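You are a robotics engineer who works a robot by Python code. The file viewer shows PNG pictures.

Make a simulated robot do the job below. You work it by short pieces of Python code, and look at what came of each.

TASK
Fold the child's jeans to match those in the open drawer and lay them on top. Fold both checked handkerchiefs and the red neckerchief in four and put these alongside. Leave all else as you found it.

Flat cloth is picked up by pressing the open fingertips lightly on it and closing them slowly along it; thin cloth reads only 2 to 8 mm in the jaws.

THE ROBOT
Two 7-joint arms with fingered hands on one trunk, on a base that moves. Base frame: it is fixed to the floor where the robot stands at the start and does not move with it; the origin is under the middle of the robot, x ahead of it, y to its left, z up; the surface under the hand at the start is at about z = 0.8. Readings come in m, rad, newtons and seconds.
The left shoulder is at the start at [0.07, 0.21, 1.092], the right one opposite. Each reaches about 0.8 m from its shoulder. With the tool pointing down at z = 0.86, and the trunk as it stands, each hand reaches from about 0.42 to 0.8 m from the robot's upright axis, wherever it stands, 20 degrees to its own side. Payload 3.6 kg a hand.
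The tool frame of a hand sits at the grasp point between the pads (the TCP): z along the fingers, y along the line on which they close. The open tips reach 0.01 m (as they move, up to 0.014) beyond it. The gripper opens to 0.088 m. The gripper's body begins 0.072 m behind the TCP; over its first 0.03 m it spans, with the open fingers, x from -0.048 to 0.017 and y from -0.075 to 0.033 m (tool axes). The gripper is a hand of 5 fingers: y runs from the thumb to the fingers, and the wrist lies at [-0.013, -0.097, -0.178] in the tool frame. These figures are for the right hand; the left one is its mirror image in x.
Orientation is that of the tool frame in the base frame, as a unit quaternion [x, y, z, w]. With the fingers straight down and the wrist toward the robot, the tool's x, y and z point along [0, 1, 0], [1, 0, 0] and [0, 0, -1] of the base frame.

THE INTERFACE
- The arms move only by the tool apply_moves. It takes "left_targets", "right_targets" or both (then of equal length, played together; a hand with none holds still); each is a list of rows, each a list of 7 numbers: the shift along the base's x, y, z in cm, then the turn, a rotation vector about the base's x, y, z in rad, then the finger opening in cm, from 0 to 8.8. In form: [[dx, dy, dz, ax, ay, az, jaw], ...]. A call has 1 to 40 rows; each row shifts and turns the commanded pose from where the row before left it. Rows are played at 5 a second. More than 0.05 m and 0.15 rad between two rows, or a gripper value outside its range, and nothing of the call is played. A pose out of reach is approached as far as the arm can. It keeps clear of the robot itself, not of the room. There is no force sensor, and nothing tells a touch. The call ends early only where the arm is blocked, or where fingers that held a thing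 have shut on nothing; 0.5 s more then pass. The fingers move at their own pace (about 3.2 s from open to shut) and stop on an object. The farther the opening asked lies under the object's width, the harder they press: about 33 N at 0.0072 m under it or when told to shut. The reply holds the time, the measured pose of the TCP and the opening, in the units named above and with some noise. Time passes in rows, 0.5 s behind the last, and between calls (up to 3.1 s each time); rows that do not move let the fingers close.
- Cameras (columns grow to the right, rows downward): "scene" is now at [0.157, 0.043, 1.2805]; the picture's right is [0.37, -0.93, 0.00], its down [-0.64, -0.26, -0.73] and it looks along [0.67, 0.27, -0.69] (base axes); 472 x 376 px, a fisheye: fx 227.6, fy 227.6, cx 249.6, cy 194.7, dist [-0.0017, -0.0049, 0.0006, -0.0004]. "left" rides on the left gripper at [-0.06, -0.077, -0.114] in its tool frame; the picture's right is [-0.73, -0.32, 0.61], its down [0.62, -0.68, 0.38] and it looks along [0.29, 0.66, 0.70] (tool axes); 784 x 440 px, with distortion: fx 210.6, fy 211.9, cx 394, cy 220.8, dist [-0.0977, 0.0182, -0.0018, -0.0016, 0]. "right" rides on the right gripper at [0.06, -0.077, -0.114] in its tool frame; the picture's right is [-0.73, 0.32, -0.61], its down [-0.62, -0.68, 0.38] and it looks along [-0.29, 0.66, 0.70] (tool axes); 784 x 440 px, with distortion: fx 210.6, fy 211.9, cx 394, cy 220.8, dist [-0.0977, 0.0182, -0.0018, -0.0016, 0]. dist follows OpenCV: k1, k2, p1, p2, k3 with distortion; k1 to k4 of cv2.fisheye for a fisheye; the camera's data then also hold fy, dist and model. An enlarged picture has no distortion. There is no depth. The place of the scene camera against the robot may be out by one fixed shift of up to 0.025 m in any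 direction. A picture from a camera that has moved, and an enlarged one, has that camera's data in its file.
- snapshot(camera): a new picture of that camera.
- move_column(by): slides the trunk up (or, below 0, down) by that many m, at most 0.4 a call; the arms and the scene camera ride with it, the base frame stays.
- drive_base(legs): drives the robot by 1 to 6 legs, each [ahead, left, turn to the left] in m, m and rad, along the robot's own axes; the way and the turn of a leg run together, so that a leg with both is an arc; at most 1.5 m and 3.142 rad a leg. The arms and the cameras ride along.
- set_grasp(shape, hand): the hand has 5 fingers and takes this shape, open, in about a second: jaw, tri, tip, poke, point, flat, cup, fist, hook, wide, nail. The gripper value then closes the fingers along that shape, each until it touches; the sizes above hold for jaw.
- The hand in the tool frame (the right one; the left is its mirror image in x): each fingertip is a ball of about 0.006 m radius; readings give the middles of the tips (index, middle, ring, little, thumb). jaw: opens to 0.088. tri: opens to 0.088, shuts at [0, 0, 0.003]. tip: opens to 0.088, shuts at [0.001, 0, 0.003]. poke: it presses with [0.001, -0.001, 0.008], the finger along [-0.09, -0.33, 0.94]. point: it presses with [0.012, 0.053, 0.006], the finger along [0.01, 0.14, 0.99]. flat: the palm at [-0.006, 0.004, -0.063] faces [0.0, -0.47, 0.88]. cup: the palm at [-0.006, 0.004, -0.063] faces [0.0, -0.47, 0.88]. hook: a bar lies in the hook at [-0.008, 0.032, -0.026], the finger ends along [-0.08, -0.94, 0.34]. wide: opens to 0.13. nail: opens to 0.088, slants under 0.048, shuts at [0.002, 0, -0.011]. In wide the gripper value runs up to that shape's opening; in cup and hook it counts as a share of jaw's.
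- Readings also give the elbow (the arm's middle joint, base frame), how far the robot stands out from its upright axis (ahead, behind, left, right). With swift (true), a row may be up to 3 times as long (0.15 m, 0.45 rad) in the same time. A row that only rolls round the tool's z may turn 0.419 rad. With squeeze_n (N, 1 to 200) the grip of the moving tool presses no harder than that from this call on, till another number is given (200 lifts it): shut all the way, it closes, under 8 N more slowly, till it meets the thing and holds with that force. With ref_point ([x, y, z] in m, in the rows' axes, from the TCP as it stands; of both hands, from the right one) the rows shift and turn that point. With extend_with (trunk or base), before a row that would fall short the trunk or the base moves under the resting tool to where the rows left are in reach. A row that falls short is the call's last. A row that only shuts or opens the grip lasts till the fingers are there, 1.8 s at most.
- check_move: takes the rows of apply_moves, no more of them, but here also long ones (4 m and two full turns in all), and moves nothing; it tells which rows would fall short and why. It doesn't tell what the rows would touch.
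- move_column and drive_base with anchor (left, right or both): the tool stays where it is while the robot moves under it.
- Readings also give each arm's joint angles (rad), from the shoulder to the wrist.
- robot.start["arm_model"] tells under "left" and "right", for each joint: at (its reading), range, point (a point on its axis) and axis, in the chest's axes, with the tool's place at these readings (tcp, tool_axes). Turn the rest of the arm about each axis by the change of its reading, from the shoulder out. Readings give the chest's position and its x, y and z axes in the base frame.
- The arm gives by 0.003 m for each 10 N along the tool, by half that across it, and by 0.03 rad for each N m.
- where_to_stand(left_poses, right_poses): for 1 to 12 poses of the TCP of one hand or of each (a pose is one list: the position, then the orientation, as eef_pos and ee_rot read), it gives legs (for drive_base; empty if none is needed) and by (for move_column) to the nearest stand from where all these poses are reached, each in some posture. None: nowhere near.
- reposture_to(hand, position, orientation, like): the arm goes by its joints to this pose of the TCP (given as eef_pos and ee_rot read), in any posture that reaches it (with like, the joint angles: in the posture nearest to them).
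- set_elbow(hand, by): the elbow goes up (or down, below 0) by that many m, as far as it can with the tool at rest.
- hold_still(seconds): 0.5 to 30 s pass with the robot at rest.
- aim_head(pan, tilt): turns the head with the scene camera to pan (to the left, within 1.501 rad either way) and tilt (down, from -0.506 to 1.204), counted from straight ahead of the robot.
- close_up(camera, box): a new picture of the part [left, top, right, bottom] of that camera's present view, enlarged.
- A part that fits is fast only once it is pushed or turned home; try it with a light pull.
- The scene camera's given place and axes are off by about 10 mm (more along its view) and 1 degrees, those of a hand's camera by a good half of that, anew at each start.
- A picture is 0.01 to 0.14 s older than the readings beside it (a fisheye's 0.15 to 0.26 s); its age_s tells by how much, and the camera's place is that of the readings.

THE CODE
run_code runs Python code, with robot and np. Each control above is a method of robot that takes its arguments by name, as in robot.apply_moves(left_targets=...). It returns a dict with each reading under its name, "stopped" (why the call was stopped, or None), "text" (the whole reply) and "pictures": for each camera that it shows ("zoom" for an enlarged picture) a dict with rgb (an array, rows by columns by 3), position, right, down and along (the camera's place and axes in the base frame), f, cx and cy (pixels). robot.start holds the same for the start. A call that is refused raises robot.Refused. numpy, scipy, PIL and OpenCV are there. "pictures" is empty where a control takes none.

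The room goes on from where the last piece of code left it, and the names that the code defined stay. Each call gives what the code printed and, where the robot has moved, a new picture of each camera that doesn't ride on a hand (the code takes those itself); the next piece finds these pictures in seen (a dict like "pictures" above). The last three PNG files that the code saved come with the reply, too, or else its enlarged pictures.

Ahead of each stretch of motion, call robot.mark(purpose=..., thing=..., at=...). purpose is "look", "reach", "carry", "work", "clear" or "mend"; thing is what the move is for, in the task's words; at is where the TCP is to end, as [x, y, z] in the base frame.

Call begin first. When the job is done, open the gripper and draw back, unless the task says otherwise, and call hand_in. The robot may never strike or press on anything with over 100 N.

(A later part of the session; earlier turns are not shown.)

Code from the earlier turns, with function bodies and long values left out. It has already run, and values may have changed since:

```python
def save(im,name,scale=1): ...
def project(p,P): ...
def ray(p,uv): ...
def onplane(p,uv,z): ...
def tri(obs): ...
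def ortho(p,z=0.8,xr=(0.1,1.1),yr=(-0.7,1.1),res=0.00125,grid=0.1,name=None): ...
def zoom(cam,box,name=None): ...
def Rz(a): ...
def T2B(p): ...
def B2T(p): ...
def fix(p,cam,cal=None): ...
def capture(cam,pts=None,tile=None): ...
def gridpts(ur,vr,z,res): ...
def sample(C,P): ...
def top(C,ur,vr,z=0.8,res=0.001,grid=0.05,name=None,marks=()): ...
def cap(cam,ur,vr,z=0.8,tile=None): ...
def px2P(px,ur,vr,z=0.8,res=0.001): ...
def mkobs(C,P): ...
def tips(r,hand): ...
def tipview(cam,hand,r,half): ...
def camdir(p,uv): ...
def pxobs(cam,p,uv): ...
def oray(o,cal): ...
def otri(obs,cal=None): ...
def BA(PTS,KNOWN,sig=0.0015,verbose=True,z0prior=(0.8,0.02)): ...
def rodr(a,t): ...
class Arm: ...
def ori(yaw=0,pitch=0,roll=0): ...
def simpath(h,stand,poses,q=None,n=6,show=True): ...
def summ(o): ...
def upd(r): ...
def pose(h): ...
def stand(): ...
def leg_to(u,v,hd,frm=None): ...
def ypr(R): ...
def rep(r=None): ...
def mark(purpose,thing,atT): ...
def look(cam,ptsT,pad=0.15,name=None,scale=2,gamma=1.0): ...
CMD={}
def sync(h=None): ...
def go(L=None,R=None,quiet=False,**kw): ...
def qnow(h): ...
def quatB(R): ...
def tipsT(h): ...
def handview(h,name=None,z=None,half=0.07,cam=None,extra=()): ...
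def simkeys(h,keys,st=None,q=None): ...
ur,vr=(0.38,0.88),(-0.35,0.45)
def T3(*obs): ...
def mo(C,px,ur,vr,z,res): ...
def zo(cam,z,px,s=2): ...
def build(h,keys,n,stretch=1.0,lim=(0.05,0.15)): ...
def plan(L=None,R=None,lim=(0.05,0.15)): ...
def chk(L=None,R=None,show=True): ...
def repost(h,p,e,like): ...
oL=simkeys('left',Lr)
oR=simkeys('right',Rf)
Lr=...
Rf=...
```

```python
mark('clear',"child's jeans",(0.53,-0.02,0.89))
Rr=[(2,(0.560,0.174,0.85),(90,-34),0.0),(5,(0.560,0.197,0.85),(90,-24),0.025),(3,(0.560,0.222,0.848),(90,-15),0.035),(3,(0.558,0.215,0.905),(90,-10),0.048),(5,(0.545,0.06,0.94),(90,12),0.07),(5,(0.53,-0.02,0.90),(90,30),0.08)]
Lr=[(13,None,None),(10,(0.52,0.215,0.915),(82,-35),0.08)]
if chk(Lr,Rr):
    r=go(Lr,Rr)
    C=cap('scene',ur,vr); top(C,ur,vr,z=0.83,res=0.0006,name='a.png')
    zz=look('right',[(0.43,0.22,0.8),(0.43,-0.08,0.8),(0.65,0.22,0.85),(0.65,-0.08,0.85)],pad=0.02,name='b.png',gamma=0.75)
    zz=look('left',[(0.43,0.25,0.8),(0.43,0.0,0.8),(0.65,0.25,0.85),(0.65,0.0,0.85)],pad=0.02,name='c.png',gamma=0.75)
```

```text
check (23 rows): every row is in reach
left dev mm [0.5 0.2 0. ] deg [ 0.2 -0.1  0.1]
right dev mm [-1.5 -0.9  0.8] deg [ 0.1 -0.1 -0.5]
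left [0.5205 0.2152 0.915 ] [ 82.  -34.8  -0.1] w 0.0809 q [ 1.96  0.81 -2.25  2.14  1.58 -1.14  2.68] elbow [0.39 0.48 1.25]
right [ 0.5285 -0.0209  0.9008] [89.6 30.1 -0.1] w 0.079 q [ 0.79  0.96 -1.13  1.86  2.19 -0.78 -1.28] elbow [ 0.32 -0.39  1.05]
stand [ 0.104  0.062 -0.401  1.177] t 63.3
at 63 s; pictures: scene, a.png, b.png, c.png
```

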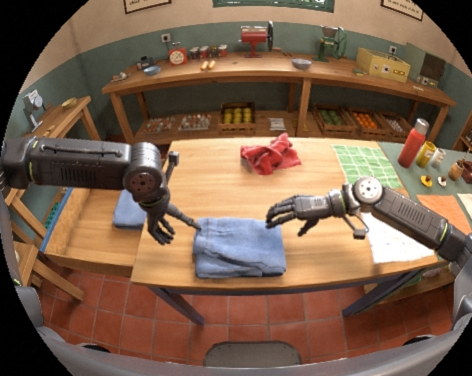

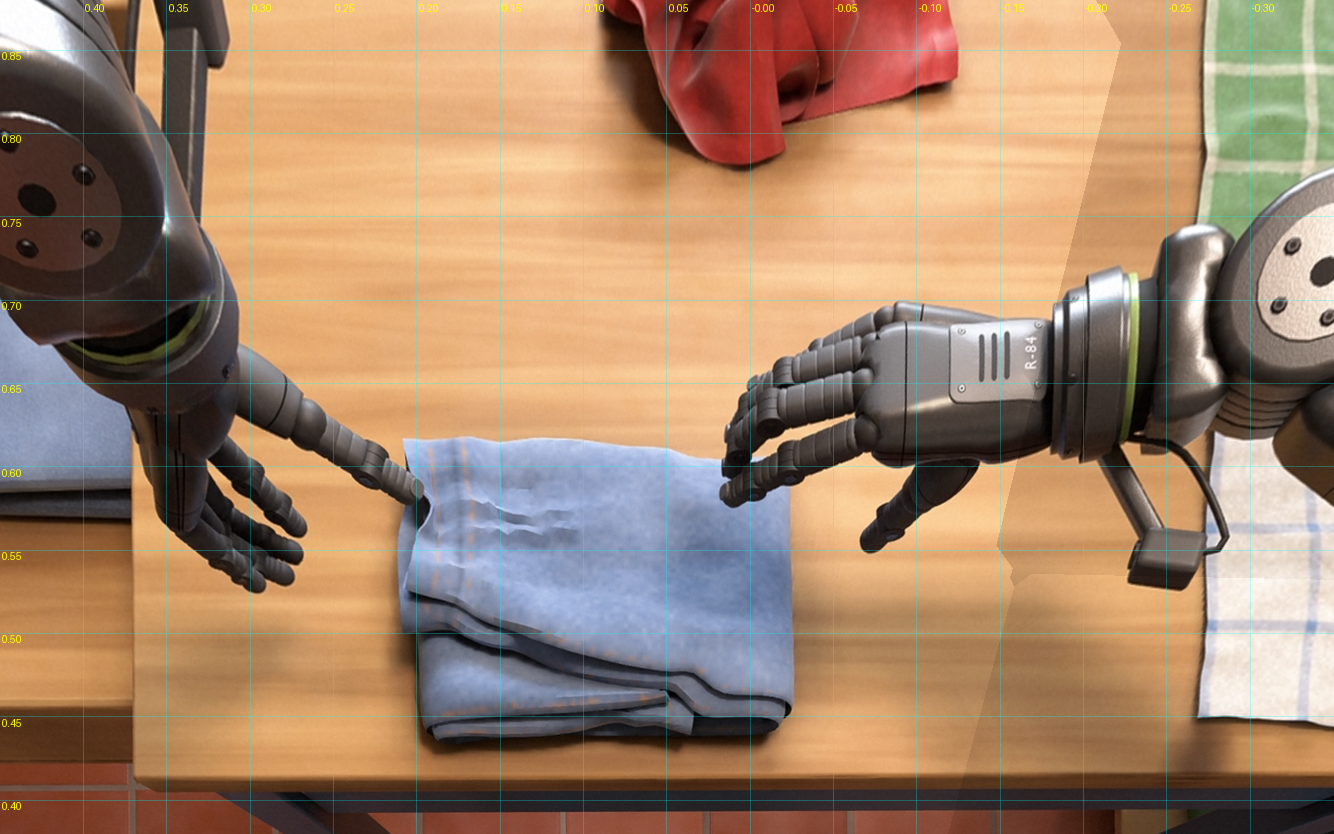

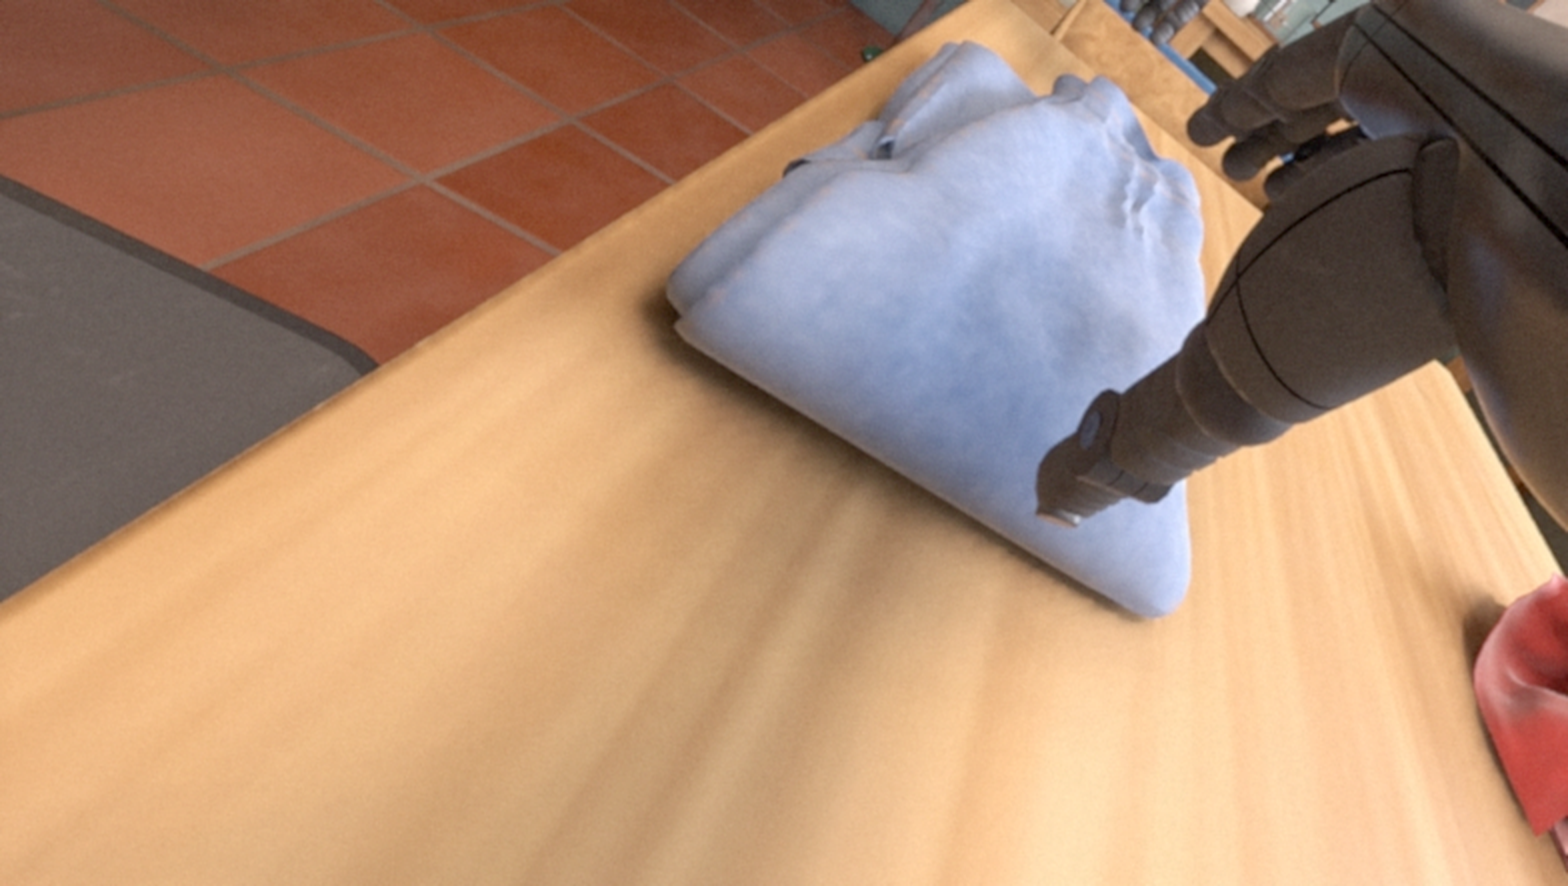

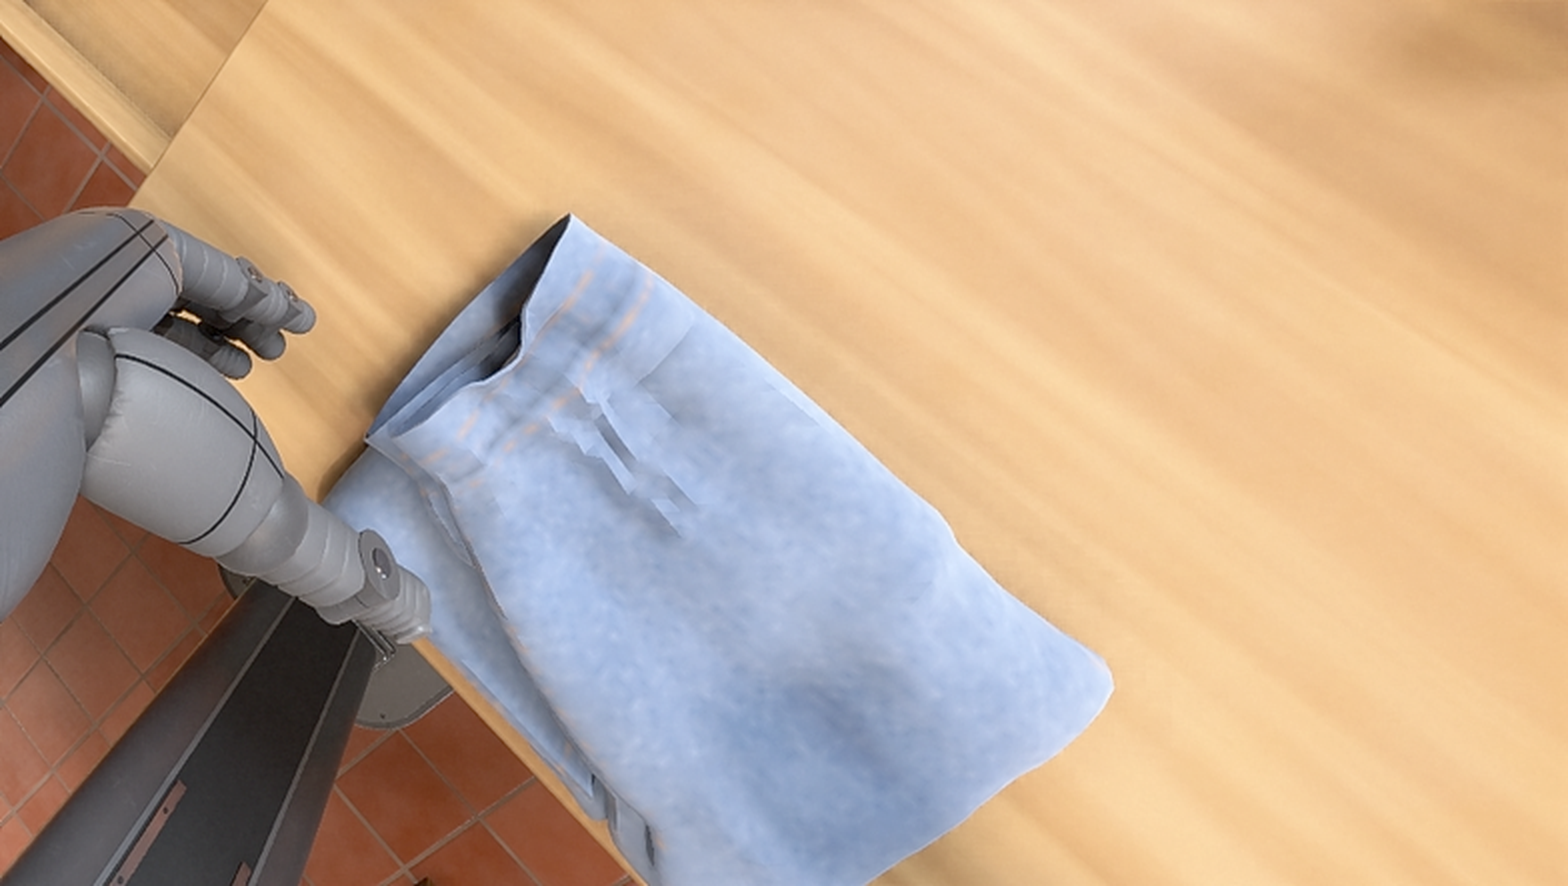

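```python
def base_clear(legs_pts,start=None,hx=0.28,hy=0.25,rr=0.08,obst={'legNL':(0.47,0.35,0.03),'legNR':(0.47,-0.51,0.03),'stool':(0.52,1.22,0.04),'stool2':(0.2,1.22,0.04),'leg2':(0.47,-0.60,0.03)}):
    s=start or stand(); res={k:9 for k in obst}; legs=[]
    for tgt in legs_pts:
        l=leg_to(*tgt,frm=s); legs.append(l); p=np.array(s[:2]); a=np.radians(s[2])
        for i in range(50):
            a2=a+l[2]/100; p=p+Rz(a2)[:2,:2]@np.array(l[:2])/50; a+=l[2]/50
            for k,(ou,ov,orad) in obst.items():
                d=np.abs(Rz(-a)[:2,:2]@(np.array([ou,ov])-p))-[hx-rr,hy-rr]
                res[k]=min(res[k],np.linalg.norm(np.maximum(d,0))+min(d.max(),0)-rr-orad)
        s=(tgt[0],tgt[1],tgt[2],0)
    return legs,{k:round(float(v),3) for k,v in res.items()}
print(base_clear([(0.10,0.52,0),(0.28,0.74,-40)]))
print(base_clear([(0.09,0.42,-10),(0.27,0.72,-40)]))
oL=simkeys('left',[(1,(0.53,0.19,0.841),(85,-50)),(1,(0.53,0.165,0.838),(85,-50)),(1,(0.53,0.17,0.93),(85,-50))])
oR=simkeys('right',[(1,(0.52,-0.008,0.837),(90,40)),(1,(0.52,0.012,0.835),(90,40)),(1,(0.52,0.01,0.93),(90,40))])
s0=stand()
def rigid(p,e,s0,s1):
    d=s1[2]-s0[2]; q=Rz(np.radians(d))@(np.array(p)-[s0[0],s0[1],0])+[s1[0],s1[1],s1[3]-s0[3]]; return q,(e[0]+d,)+tuple(e[1:])
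for s1 in [(0.27,0.72,-40,1.177),(0.27,0.72,-40,1.12),(0.30,0.74,-45,1.177)]:
    print(s1)
    pl,el=rigid((0.53,0.17,0.93),(85,-50),s0,s1); pr,er=rigid((0.52,0.01,0.93),(90,40),s0,s1)
    simpath('left',s1,[(pl,ori(*el)),((0.875,0.535,0.85),ori(-5,-42)),((0.875,0.535,0.72),ori(-5,-40))],q=oL[-1][3])
    simpath('right',s1,[(pr,ori(*er)),((0.715,0.54,0.85),ori(0,30)),((0.715,0.54,0.72),ori(0,28)),((0.675,0.54,0.73),ori(0,20))],q=oR[-1][3])
```

```text
([[-0.005935753663530117, 0.4579438300679197, 0.007000000000000007], [0.09583461044949919, 0.27382297228398994, -0.6981317007977318]], {'legNL': 0.056, 'legNR': 0.333, 'stool': 0.232, 'stool2': 0.104, 'leg2': 0.417})
([[-0.046774837191838226, 0.3556038983658626, -0.16753292519943297], [0.036768498322745834, 0.35197047999468817, -0.5235987755982988]], {'legNL': 0.057, 'legNR': 0.331, 'stool': 0.254, 'stool2': 0.123, 'leg2': 0.415})
left [0.53  0.19  0.841] err 0.000 worst 0.000 margin 0.45 j7 [ 1.51  0.89 -2.    1.96  1.48 -0.96  2.55] elbow [0.39 0.49 1.15]
left [0.53  0.165 0.838] err 0.000 worst 0.000 margin 0.39 j6 [ 1.41  0.84 -1.87  1.95  1.42 -1.02  2.61] elbow [0.39 0.48 1.13]
left [0.53 0.17 0.93] err 0.000 worst 0.000 margin 0.28 j6 [ 1.67  0.9  -1.89  2.07  1.63 -1.13  2.61] elbow [0.39 0.49 1.19]
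right [ 0.52  -0.008  0.837] err 0.000 worst 0.000 margin 0.50 j6 [ 0.47  0.78 -0.89  1.63  2.26 -0.91 -1.6 ] elbow [ 0.29 -0.35  0.98]
right [0.52  0.012 0.835] err 0.000 worst 0.000 margin 0.49 j6 [ 0.42  0.7  -0.82  1.63  2.14 -0.93 -1.53] elbow [ 0.29 -0.33  0.96]
right [0.52 0.01 0.93] err 0.000 worst 0.000 margin 0.51 j6 [ 0.51  0.79 -0.75  1.87  2.09 -0.91 -1.23] elbow [ 0.3  -0.35  0.99]
(0.27, 0.72, -40, 1.177)
left [0.667 0.532 0.93 ] err 0.000 worst 0.000 margin 0.33 j6 [ 1.73  0.89 -1.97  2.07  1.65 -1.09  2.61] elbow [0.76 0.87 1.2 ]
left [0.875 0.535 0.85 ] err 0.000 worst 0.000 margin 0.17 j6 [ 1.5   0.53 -1.99  0.87  1.91 -1.24  0.89] elbow [0.75 0.76 1.15]
left [0.875 0.535 0.72 ] err 0.003 worst 0.003 margin 0.15 j4 [ 1.14  0.21 -1.82  0.19  1.86 -1.14  0.57] elbow [0.69 0.69 1.04]
right [0.557 0.415 0.93 ] err 0.000 worst 0.000 margin 0.49 j6 [ 0.49  0.78 -0.72  1.87  2.07 -0.92 -1.22] elbow [0.16 0.28 0.98]
right [0.715 0.54  0.85 ] err 0.000 worst 0.000 margin 0.40 j2 [ 0.2  -0.01 -0.83  1.79 -0.08 -0.78  0.24] elbow [0.26 0.48 0.88]
right [0.715 0.54  0.72 ] err 0.000 worst 0.000 margin 0.39 j2 [ 0.19 -0.01 -0.87  1.37 -0.24 -0.4   0.42] elbow [0.26 0.49 0.88]
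right [0.675 0.54  0.73 ] err 0.000 worst 0.000 margin 0.52 j2 [ 0.21  0.12 -0.98  1.59 -0.14 -0.67  0.45] elbow [0.24 0.45 0.88]
(0.27, 0.72, -40, 1.12)
left [0.667 0.532 0.873] err 0.000 worst 0.000 margin 0.33 j6 [ 1.73  0.89 -1.97  2.07  1.65 -1.09  2.61] elbow [0.76 0.87 1.14]
left [0.875 0.535 0.85 ] err 0.000 worst 0.000 margin 0.11 j6 [ 1.65  0.56 -2.07  0.97  1.97 -1.3   0.92] elbow [0.76 0.77 1.13]
left [0.875 0.535 0.72 ] err 0.000 worst 0.000 margin 0.28 j6 [ 1.34  0.44 -1.97  0.7   1.87 -1.13  0.83] elbow [0.74 0.74 1.04]
right [0.557 0.415 0.873] err 0.000 worst 0.000 margin 0.49 j6 [ 0.49  0.78 -0.72  1.87  2.07 -0.92 -1.22] elbow [0.16 0.28 0.93]
right [0.715 0.54  0.85 ] err 0.000 worst 0.000 margin 0.44 j2 [ 0.35  0.04 -0.91  1.91 -0.05 -0.97  0.37] elbow [0.29 0.45 0.84]
right [0.715 0.54  0.72 ] err 0.000 worst 0.000 margin 0.47 j2 [ 0.27  0.07 -0.98  1.58 -0.19 -0.61  0.51] elbow [0.26 0.45 0.83]
right [0.675 0.54  0.73 ] err 0.000 worst 0.000 margin 0.55 j6 [ 0.3   0.17 -1.04  1.77 -0.08 -0.86  0.51] elbow [0.25 0.43 0.83]
(0.3, 0.74, -45, 1.177)
left [0.679 0.518 0.93 ] err 0.000 worst 0.000 margin 0.33 j6 [ 1.73  0.89 -1.97  2.07  1.65 -1.09  2.61] elbow [0.8  0.85 1.2 ]
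left [0.875 0.535 0.85 ] err 0.000 worst 0.000 margin 0.22 j6 [ 1.54  0.68 -2.01  1.13  1.84 -1.2   1.08] elbow [0.8  0.78 1.16]
left [0.875 0.535 0.72 ] err 0.000 worst 0.000 margin 0.38 j6 [ 1.21  0.51 -1.89  0.77  1.76 -1.04  0.94] elbow [0.77 0.75 1.07]
right [0.559 0.411 0.93 ] err 0.000 worst 0.000 margin 0.49 j6 [ 0.49  0.78 -0.72  1.87  2.07 -0.92 -1.22] elbow [0.15 0.31 0.98]
right [0.715 0.54  0.85 ] err 0.000 worst 0.000 margin 0.44 j2 [ 0.2   0.04 -0.87  1.84  0.01 -0.77  0.19] elbow [0.26 0.49 0.88]
right [0.715 0.54  0.72 ] err 0.000 worst 0.000 margin 0.44 j2 [ 0.18  0.04 -0.91  1.43 -0.1  -0.39  0.29] elbow [0.26 0.5  0.88]
right [0.675 0.54  0.73 ] err 0.000 worst 0.000 margin 0.55 j2 [ 0.18  0.15 -0.98  1.64 -0.04 -0.65  0.33] elbow [0.24 0.48 0.88]
at 63 s; pictures: none, as the robot has not moved
```

```python
mark('reach',"child's jeans",(0.53,0.16,0.83))
Lg=[(4,(0.53,0.202,0.86),(85,-48),0.08),(2,(0.53,0.197,0.843),(85,-50)),(5,(0.53,0.163,0.843),None)]
Rg=[(4,(0.522,-0.012,0.853),(90,38),0.08),(2,(0.522,-0.007,0.8362),(90,40)),(5,(0.522,0.02,0.8362),None)]
Lc=[(8,(0.53,0.16,0.831),None,0.04),(8,(0.53,0.16,0.829),None,0.0),(1,None,None,0.0),(4,(0.53,0.168,0.88),None)]
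Rc=[(8,(0.522,0.016,0.825),None,0.04),(8,(0.522,0.014,0.822),None,0.0),(1,None,None,0.0),(4,(0.522,0.008,0.873),None)]
if chk(Lg+Lc,Rg+Rc):
    r=go(Lg,Rg)
    print(tipsT('left').round(4),tipsT('right').round(4))
    zz=look('scene',[(0.43,0.28,0.8),(0.43,-0.1,0.8),(0.65,0.28,0.88),(0.65,-0.1,0.88)],pad=0.02,name='a.png',scale=2.5,gamma=0.8)
    hr=handview('right','b.png',half=0.07)
```

```text
check (32 rows): every row is in reach
left dev mm [-0.2  0.2  0.3] deg [ 0.2  0.  -0.1]
right dev mm [-1.5 -2.2  2.7] deg [-0.3 -0.4 -0.3]
left [0.5298 0.1632 0.8433] [ 84.9 -49.8   0.1] w 0.0783 q [ 1.66  0.77 -2.17  1.98  1.51 -0.85  2.66] elbow [0.41 0.47 1.18]
right [0.5205 0.0178 0.8389] [90.  39.7 -0.5] w 0.0788 q [ 0.56  0.78 -1.04  1.67  2.31 -0.78 -1.61] elbow [ 0.31 -0.35  0.99]
stand [ 0.104  0.062 -0.401  1.179] t 66.1
[[0.5371 0.19   0.806 ]
 [0.522  0.1908 0.8065]
 [0.5096 0.1956 0.8074]
 [0.4971 0.2058 0.8178]
 [0.5278 0.1321 0.8767]] [[ 0.5158  0.055   0.8659]
 [ 0.529   0.0546  0.8652]
 [ 0.5434  0.053   0.8688]
 [ 0.5569  0.0438  0.8791]
 [ 0.5206 -0.016   0.8074]]
at 66 s; pictures: scene, a.png, b.png
```

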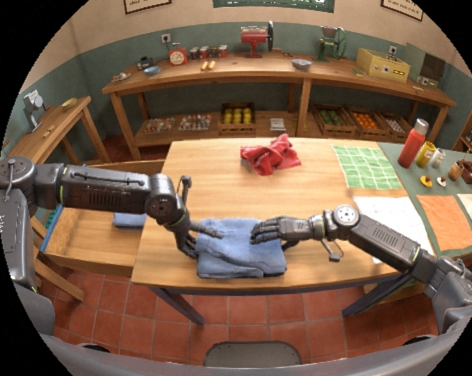

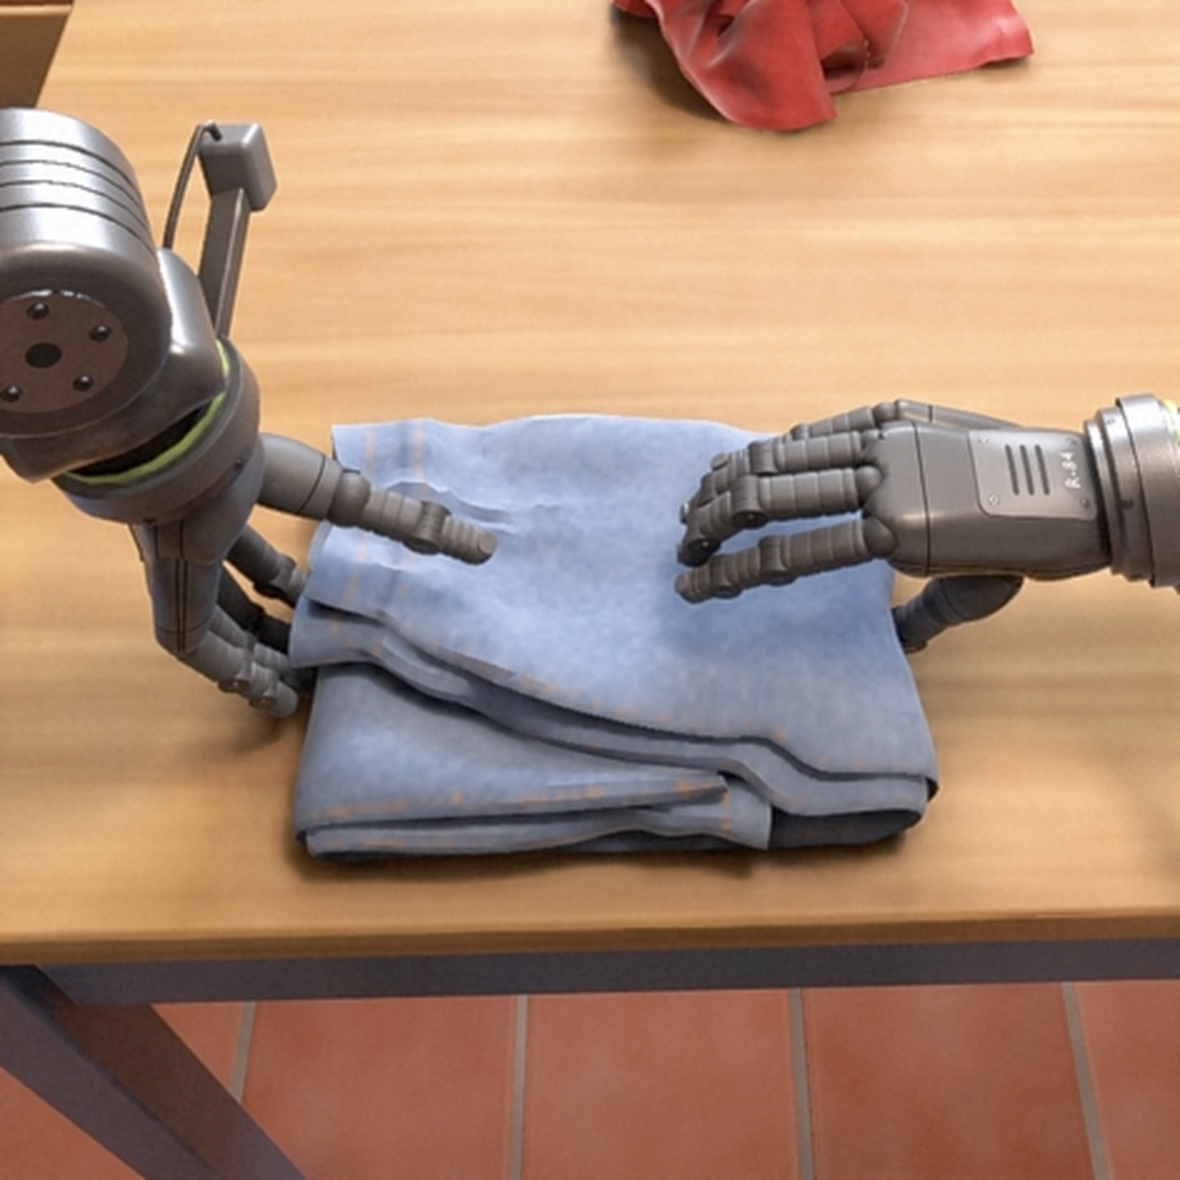

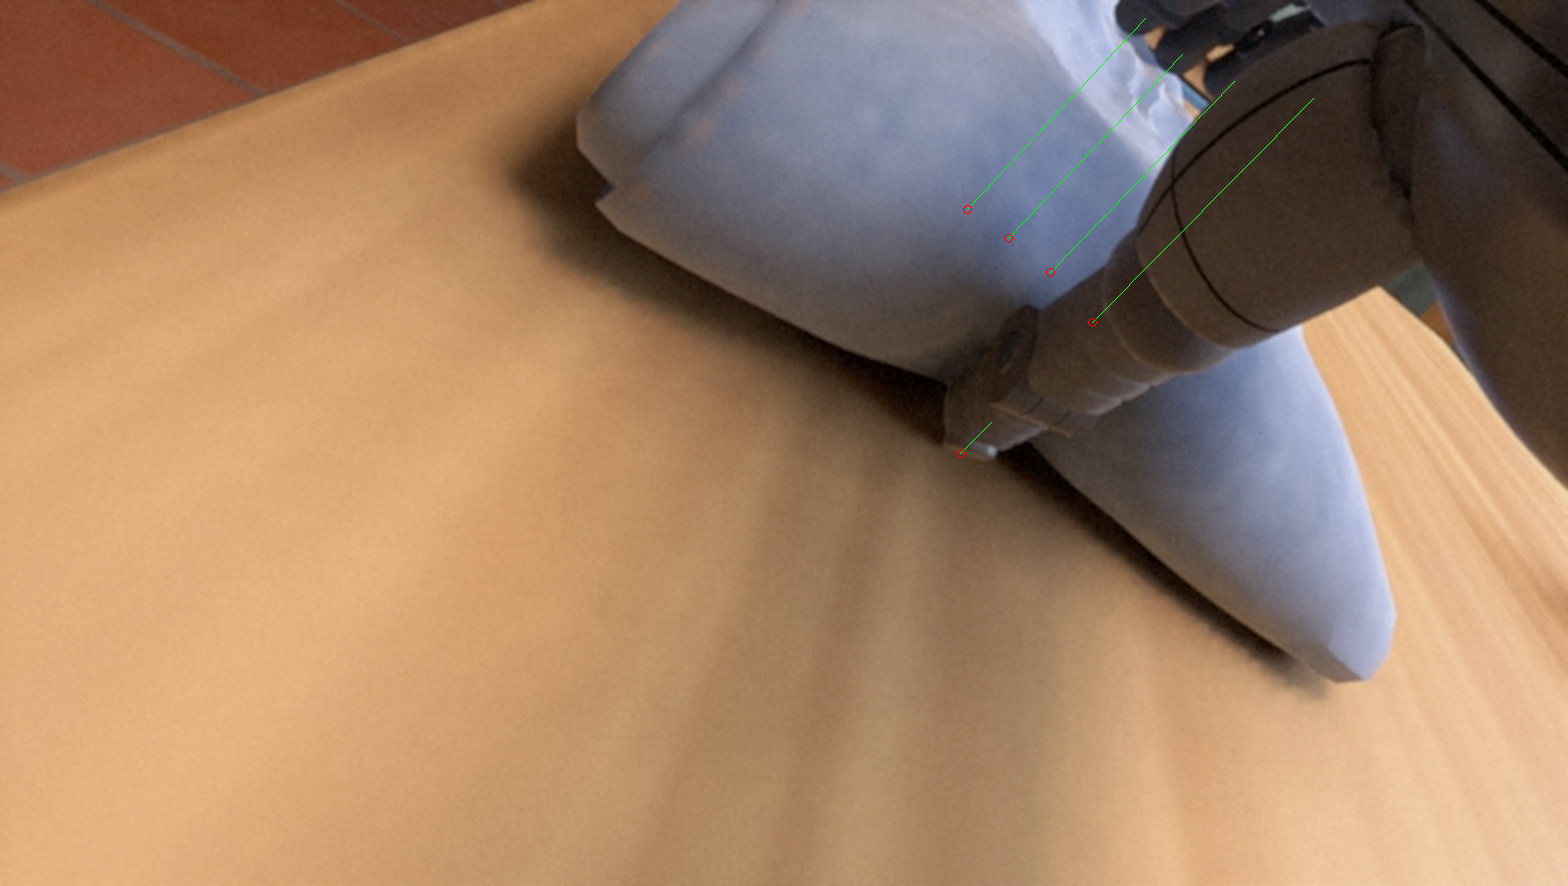

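```python
mark('carry',"child's jeans",(0.875,0.535,0.72))
Lc=[(8,(0.53,0.16,0.830),None,0.04),(8,(0.53,0.16,0.827),None,0.0),(1,None,None,0.0),(4,(0.53,0.168,0.875),None)]
Rc=[(8,(0.522,0.018,0.8245),None,0.04),(8,(0.522,0.016,0.820),None,0.0),(1,None,None,0.0),(4,(0.522,0.008,0.868),None)]
r=go(Lc,Rc,squeeze_n=22)
zz=look('scene',[(0.43,0.28,0.8),(0.43,-0.1,0.8),(0.65,0.28,0.88),(0.65,-0.1,0.88)],pad=0.02,name='a.png',scale=2.5,gamma=0.8)
zz=look('right',[(0.43,0.2,0.8),(0.43,-0.06,0.8),(0.63,0.2,0.9),(0.63,-0.03,0.85)],pad=0.02,name='b.png',gamma=0.7)
zz=look('left',[(0.43,0.25,0.8),(0.43,0.0,0.8),(0.65,0.25,0.85),(0.65,0.0,0.85)],pad=0.02,name='c.png',gamma=0.75)
```

```text
left dev mm [-0.8 -3.9 -0.7] deg [-0.2  0.1 -0.2]
right dev mm [-2.   1.7 -0.7] deg [ 0.2 -0.2  0. ]
left [0.5292 0.1641 0.8743] [ 84.8 -50.2   0.1] w 0.007 q [ 1.71  0.82 -2.13  2.04  1.56 -0.92  2.64] elbow [0.41 0.48 1.19]
right [0.52   0.0097 0.8673] [90.2 40.2 -0.2] w 0.007 q [ 0.59  0.83 -1.03  1.75  2.33 -0.78 -1.55] elbow [ 0.31 -0.36  1.  ]
stand [ 0.104  0.062 -0.401  1.178] t 72.6
at 73 s; pictures: scene, a.png, b.png, c.png
```

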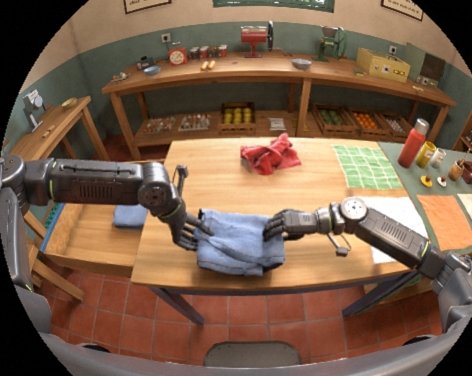

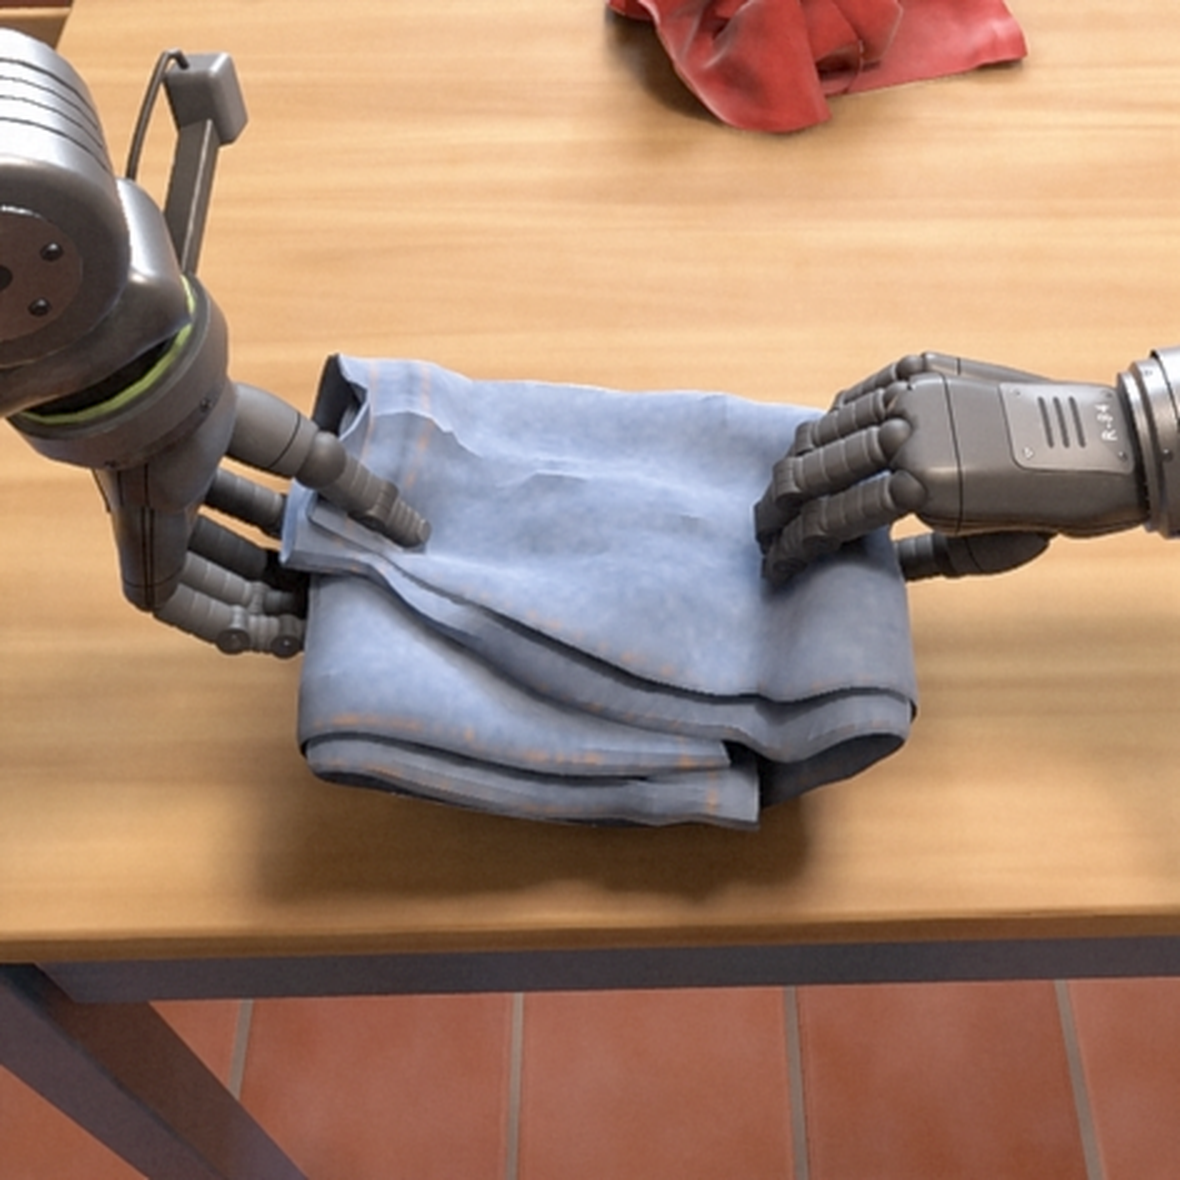

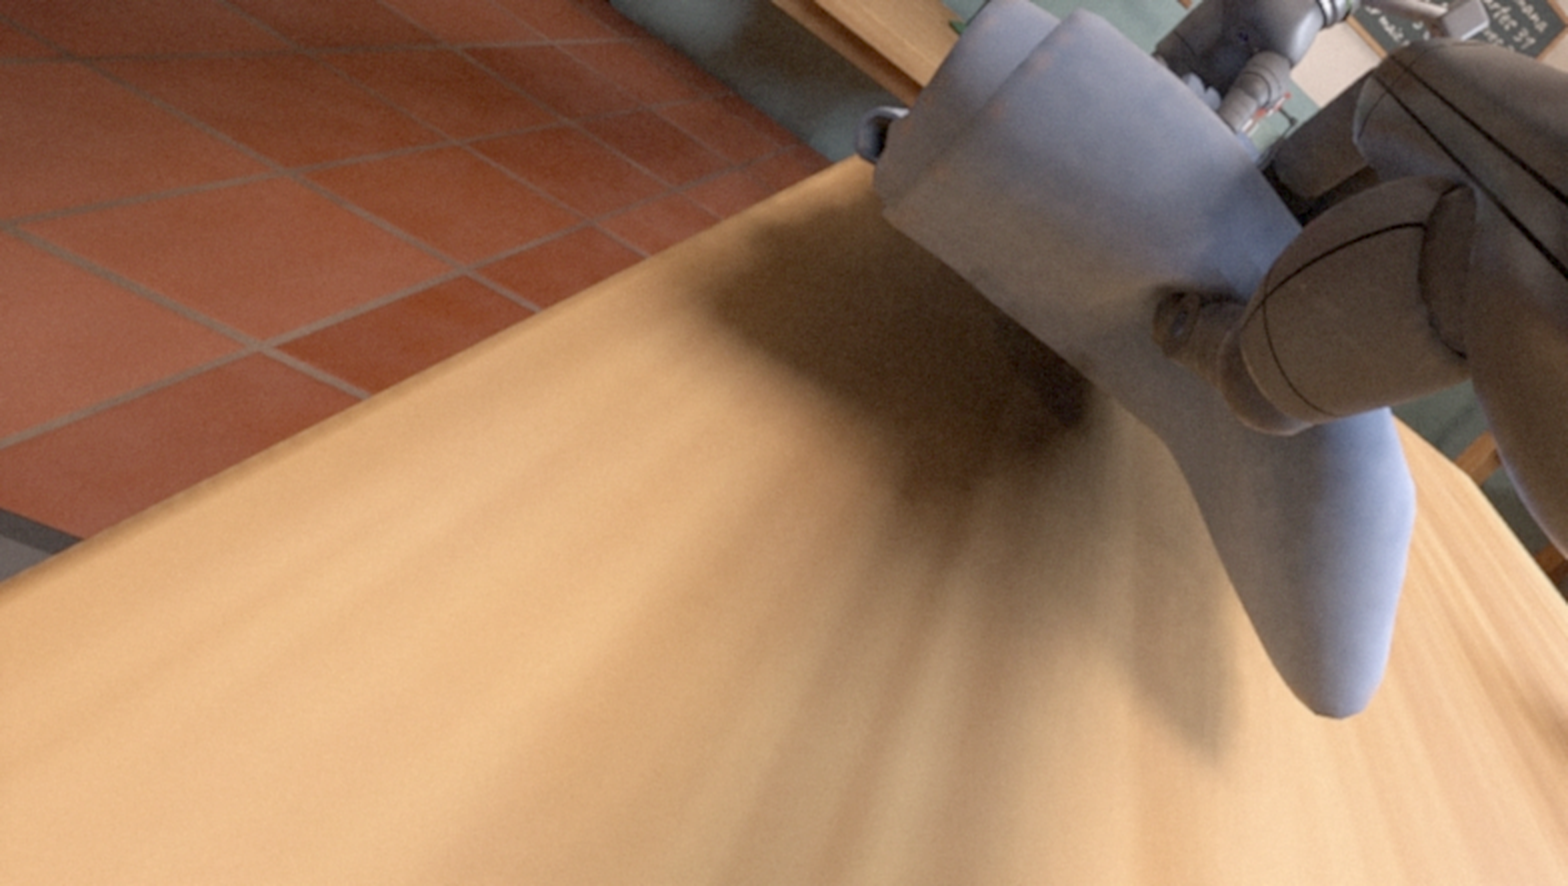

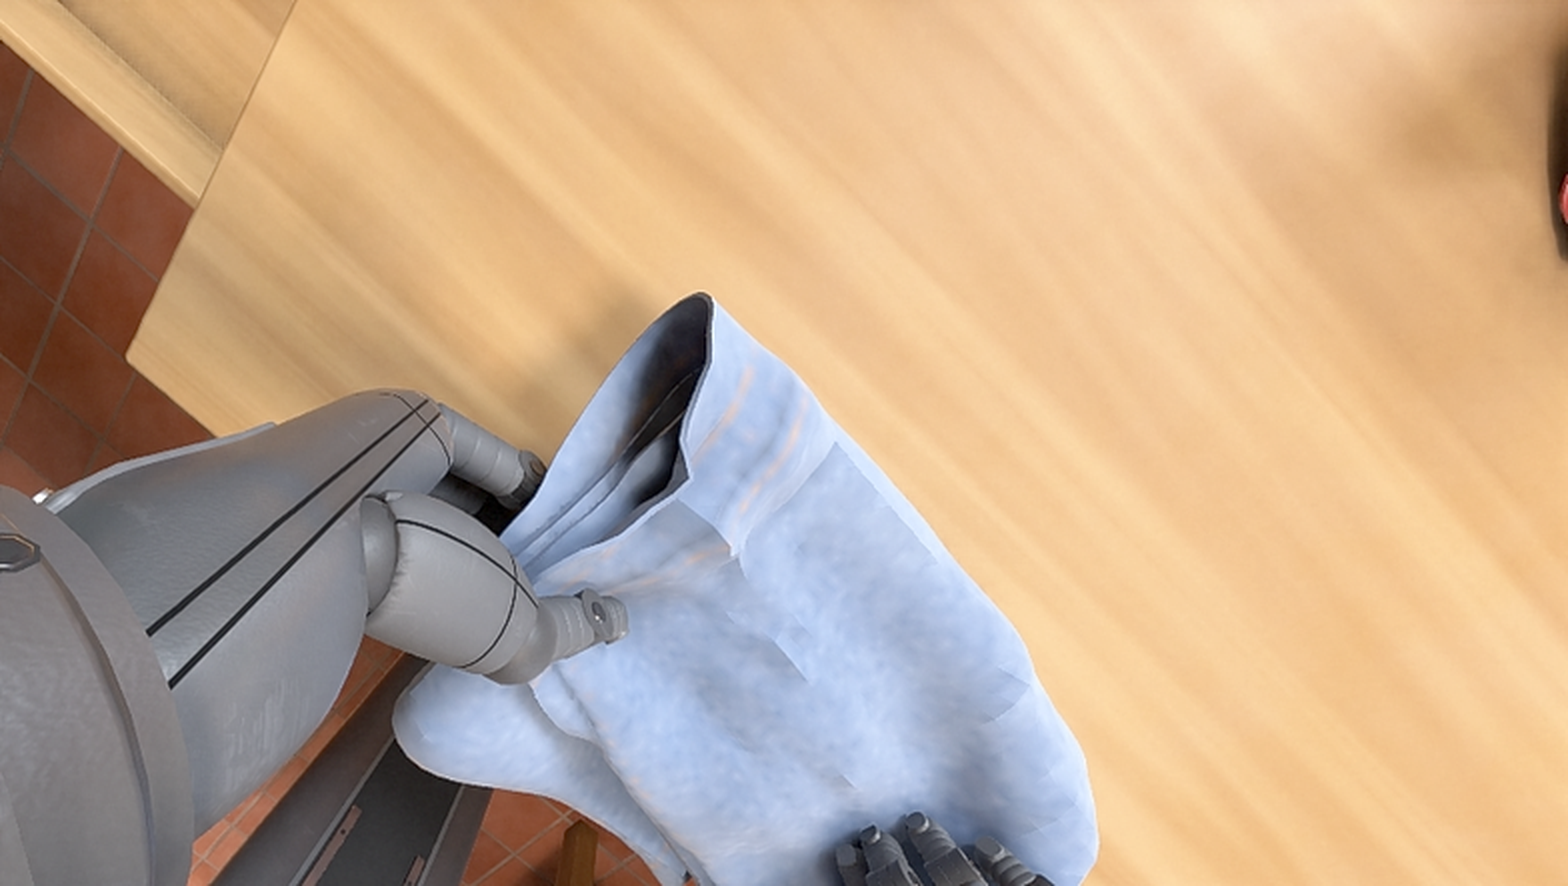

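```python
r=go([(4,(0.53,0.166,0.925),None)],[(4,(0.522,0.012,0.92),None)])
def drive(pts,**kw):
    legs,cl=base_clear(pts); print(cl); s0=stand()
    before={h:pose(h) for h in CMD}
    r=upd(robot.drive_base(legs=legs,**kw)); s1=stand(); d=Rz(np.radians(s1[2]-s0[2]))
    if r.get('stopped'): print(r['text'][:600])
    for h in CMD:
        if kw.get('anchor') in (h,'both'): continue
        CMD[h][0]=d@(CMD[h][0]-[s0[0],s0[1],0])+[s1[0],s1[1],0]; CMD[h][1]=d@CMD[h][1]
        print(h,'cmd-meas mm',((CMD[h][0]-pose(h)[0])*1000).round(1))
    rep(r); return r
r=drive([(0.085,0.44,-8),(0.28,0.735,-43)])
ur,vr=(0.40,1.05),(0.25,0.95)
C=cap('scene',ur,vr,z=0.69); top(C,ur,vr,z=0.688,res=0.0007,name='a.png')
```

```text
left dev mm [-0.4 -1.4 -1.2] deg [-0.   0.1 -0.1]
right dev mm [-1.9  0.1 -0.1] deg [ 0.  -0.1 -0.1]
left [0.5296 0.1646 0.9238] [ 85.  -50.    0.1] w 0.0047 q [ 1.82  0.85 -2.09  2.09  1.67 -1.    2.63] elbow [0.4  0.48 1.22]
right [0.5201 0.0121 0.9199] [90.  40.  -0.2] w 0.0068 q [ 0.68  0.9  -1.04  1.87  2.31 -0.74 -1.4 ] elbow [ 0.32 -0.38  1.02]
stand [ 0.104  0.062 -0.401  1.178] t 74.4
{'legNL': 0.059, 'legNR': 0.331, 'stool': 0.228, 'stool2': 0.11, 'leg2': 0.415}
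left cmd-meas mm [-2.  -3.1  0.6]
right cmd-meas mm [-2.4 -5.4  0.3]
left [0.6636 0.519  0.9244] [ 42.3 -50.1   0.2] w 0.0047 q [ 1.82  0.85 -2.09  2.09  1.67 -1.    2.63] elbow [0.78 0.84 1.22]
right [0.5534 0.4138 0.9197] [47.3 40.1 -0.2] w 0.0068 q [ 0.68  0.9  -1.04  1.87  2.31 -0.74 -1.4 ] elbow [0.14 0.27 1.02]
stand [  0.279   0.729 -43.258   1.178] t 79.2
at 81 s; pictures: scene, a.png
```

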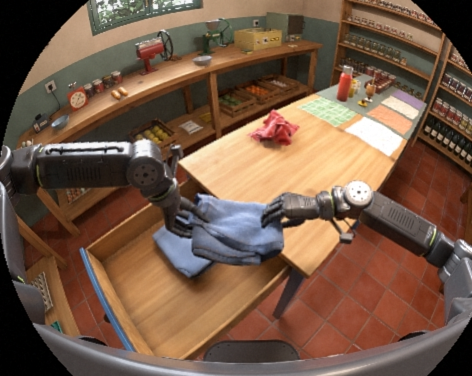

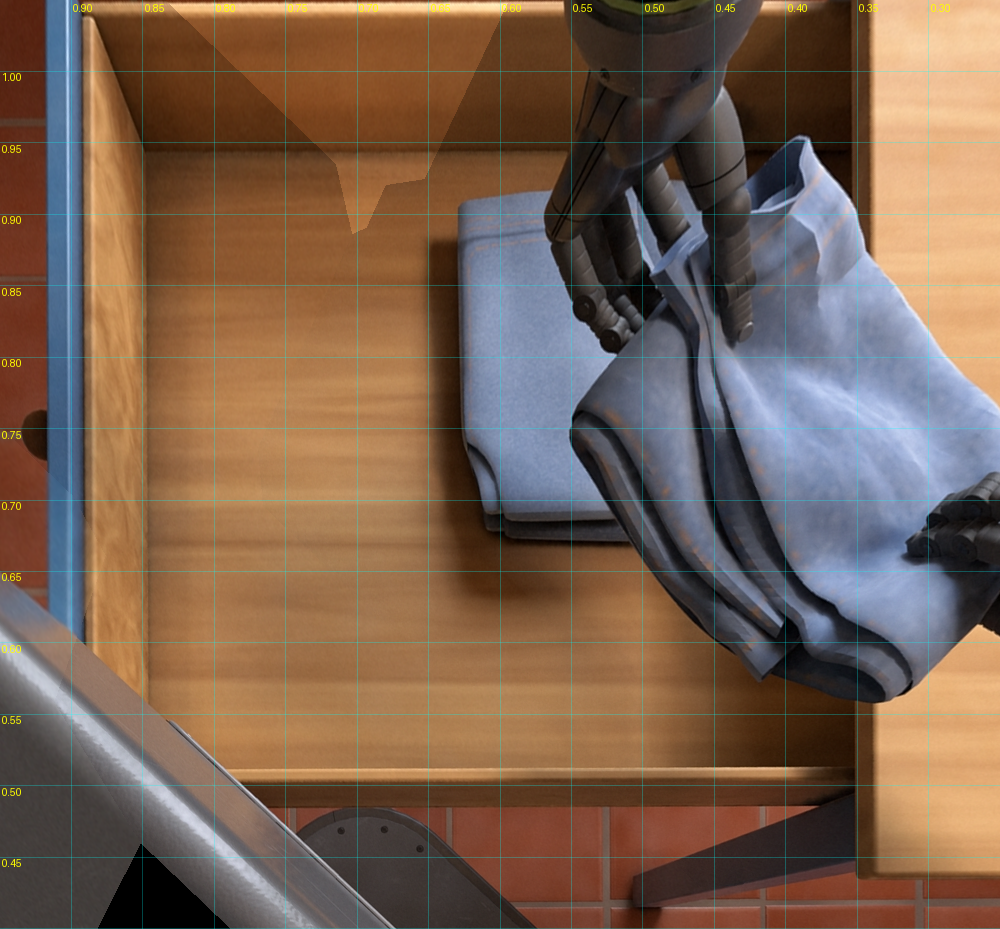

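```python
def drive(pts,**kw):
    legs,cl=base_clear(pts); print(cl); s0=stand()
    off={h:CMD[h][0]-pose(h)[0] for h in CMD}
    r=upd(robot.drive_base(legs=legs,**kw)); s1=stand(); d=Rz(np.radians(s1[2]-s0[2]))
    if r.get('stopped'): print(r['text'][:600])
    for h in CMD:
        p,Rm=pose(h); CMD[h][0]=p+(off[h] if kw.get('anchor') in (h,'both') else d@off[h]); CMD[h][1]=Rm
    rep(r); return r
for h,o in(('left',(0.0004,0.0014,0.0012)),('right',(0.0019,-0.0001,0.0001))):
    p,Rm=pose(h); CMD[h][0]=p+Rz(np.radians(-43))@np.array(o); CMD[h][1]=Rm
pl,pr=CMD['left'][0],CMD['right'][0]; m0=(pl+pr)/2; d0=pl-pr; D=np.linalg.norm(d0[:2]); a0=np.degrees(np.arctan2(d0[1],d0[0])); print(m0,D,a0)
m1=np.array([0.795,0.541,0.765]); a1=-3
L=[];R=[]
for n,f,z in((3,0.22,0.921),(3,0.52,0.912),(3,0.8,0.88),(3,0.96,0.825),(3,1.0,0.765)):
    m=m0+(m1-m0)*f; m[2]=z; a=np.radians(a0+(a1-a0)*f); hv=np.array([np.cos(a)*D/2,np.sin(a)*D/2,0.002])
    L.append((n,m+hv,(42.3+(-5-42.3)*f,-50+12*f))); R.append((n,m-hv,(47.3*(1-f),40-10*f)))
Ld=[(4,(0.871,0.537,0.718),(-5,-33)),(7,(0.895,0.537,0.718),(-5,-30),0.035),(4,(0.897,0.537,0.80),(-5,-25),0.045)]
Rd=[(4,(0.719,0.545,0.713),(0,27)),(7,(0.692,0.545,0.715),(0,27),0.035),(4,(0.675,0.545,0.80),(0,15),0.045)]
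ok=chk(L+Ld,R+Rd); simkeys('left',L+Ld); simkeys('right',R+Rd)
```

```text
[0.6097484  0.46608825 0.9227    ] 0.1537567292184224 44.24331732221635
check (30 rows): right hand would fall short: row 28, 29, 30 (row 28: joint 5 at its end (1 is at the shoulder); short by 0.007 m and 0.017 rad; another posture of the arm reaches the last pose; with extend_with the robot looks for a place from which the rows are in reach)
left [0.714 0.525 0.923] err 0.000 worst 0.000 margin 0.29 j6 [ 1.76  0.88 -2.03  1.88  1.75 -1.13  2.23] elbow [0.78 0.85 1.21]
left [0.778 0.531 0.914] err 0.000 worst 0.000 margin 0.23 j6 [ 1.76  0.82 -2.07  1.62  1.82 -1.18  1.77] elbow [0.78 0.83 1.21]
left [0.834 0.535 0.882] err 0.000 worst 0.000 margin 0.24 j6 [ 1.67  0.74 -2.07  1.35  1.82 -1.18  1.36] elbow [0.78 0.8  1.19]
left [0.864 0.537 0.827] err 0.000 worst 0.000 margin 0.28 j6 [ 1.5   0.66 -2.01  1.11  1.77 -1.13  1.12] elbow [0.77 0.78 1.15]
left [0.872 0.537 0.767] err 0.000 worst 0.000 margin 0.33 j6 [ 1.32  0.58 -1.91  0.9   1.72 -1.08  0.99] elbow [0.76 0.76 1.1 ]
left [0.871 0.537 0.718] err 0.000 worst 0.000 margin 0.43 j6 [ 1.2   0.54 -1.84  0.85  1.56 -0.98  1.05] elbow [0.75 0.76 1.07]
left [0.895 0.537 0.718] err 0.000 worst 0.000 margin 0.43 j6 [ 1.17  0.51 -1.76  0.75  1.49 -0.98  1.  ] elbow [0.74 0.75 1.06]
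left [0.897 0.537 0.8  ] err 0.000 worst 0.000 margin 0.33 j6 [ 1.36  0.69 -1.81  1.15  1.36 -1.08  1.24] elbow [0.77 0.79 1.12]
right [0.587 0.44  0.919] err 0.000 worst 0.000 margin 0.55 j4 [ 0.71  0.82 -1.12  1.96  1.93 -0.47 -1.  ] elbow [0.16 0.27 1.01]
right [0.634 0.479 0.91 ] err 0.000 worst 0.000 margin 0.48 j4 [ 0.64  0.63 -1.12  2.04  0.8  -0.47  0.06] elbow [0.2  0.3  0.98]
right [0.682 0.517 0.878] err 0.000 worst 0.000 margin 0.58 j4 [ 0.41  0.29 -0.99  1.94  0.25 -0.71  0.27] elbow [0.24 0.39 0.91]
right [0.711 0.539 0.823] err 0.000 worst 0.000 margin 0.50 j2 [ 0.29  0.1  -0.98  1.72 -0.05 -0.66  0.38] elbow [0.26 0.45 0.89]
right [0.718 0.545 0.763] err 0.000 worst 0.000 margin 0.44 j2 [ 0.25  0.04 -0.99  1.5  -0.21 -0.49  0.49] elbow [0.26 0.47 0.89]
right [0.719 0.545 0.713] err 0.000 worst 0.000 margin 0.41 j2 [ 0.28  0.01 -1.02  1.31 -0.28 -0.4   0.58] elbow [0.27 0.48 0.89]
right [0.692 0.545 0.715] err 0.000 worst 0.000 margin 0.49 j2 [ 0.24  0.09 -1.05  1.44 -0.31 -0.44  0.63] elbow [0.24 0.47 0.88]
right [0.675 0.545 0.8  ] err 0.000 worst 0.000 margin 0.42 j6 [ 0.44  0.16 -1.15  1.78  0.04 -0.99  0.54] elbow [0.27 0.42 0.91]
at 81 s; pictures: scene
```

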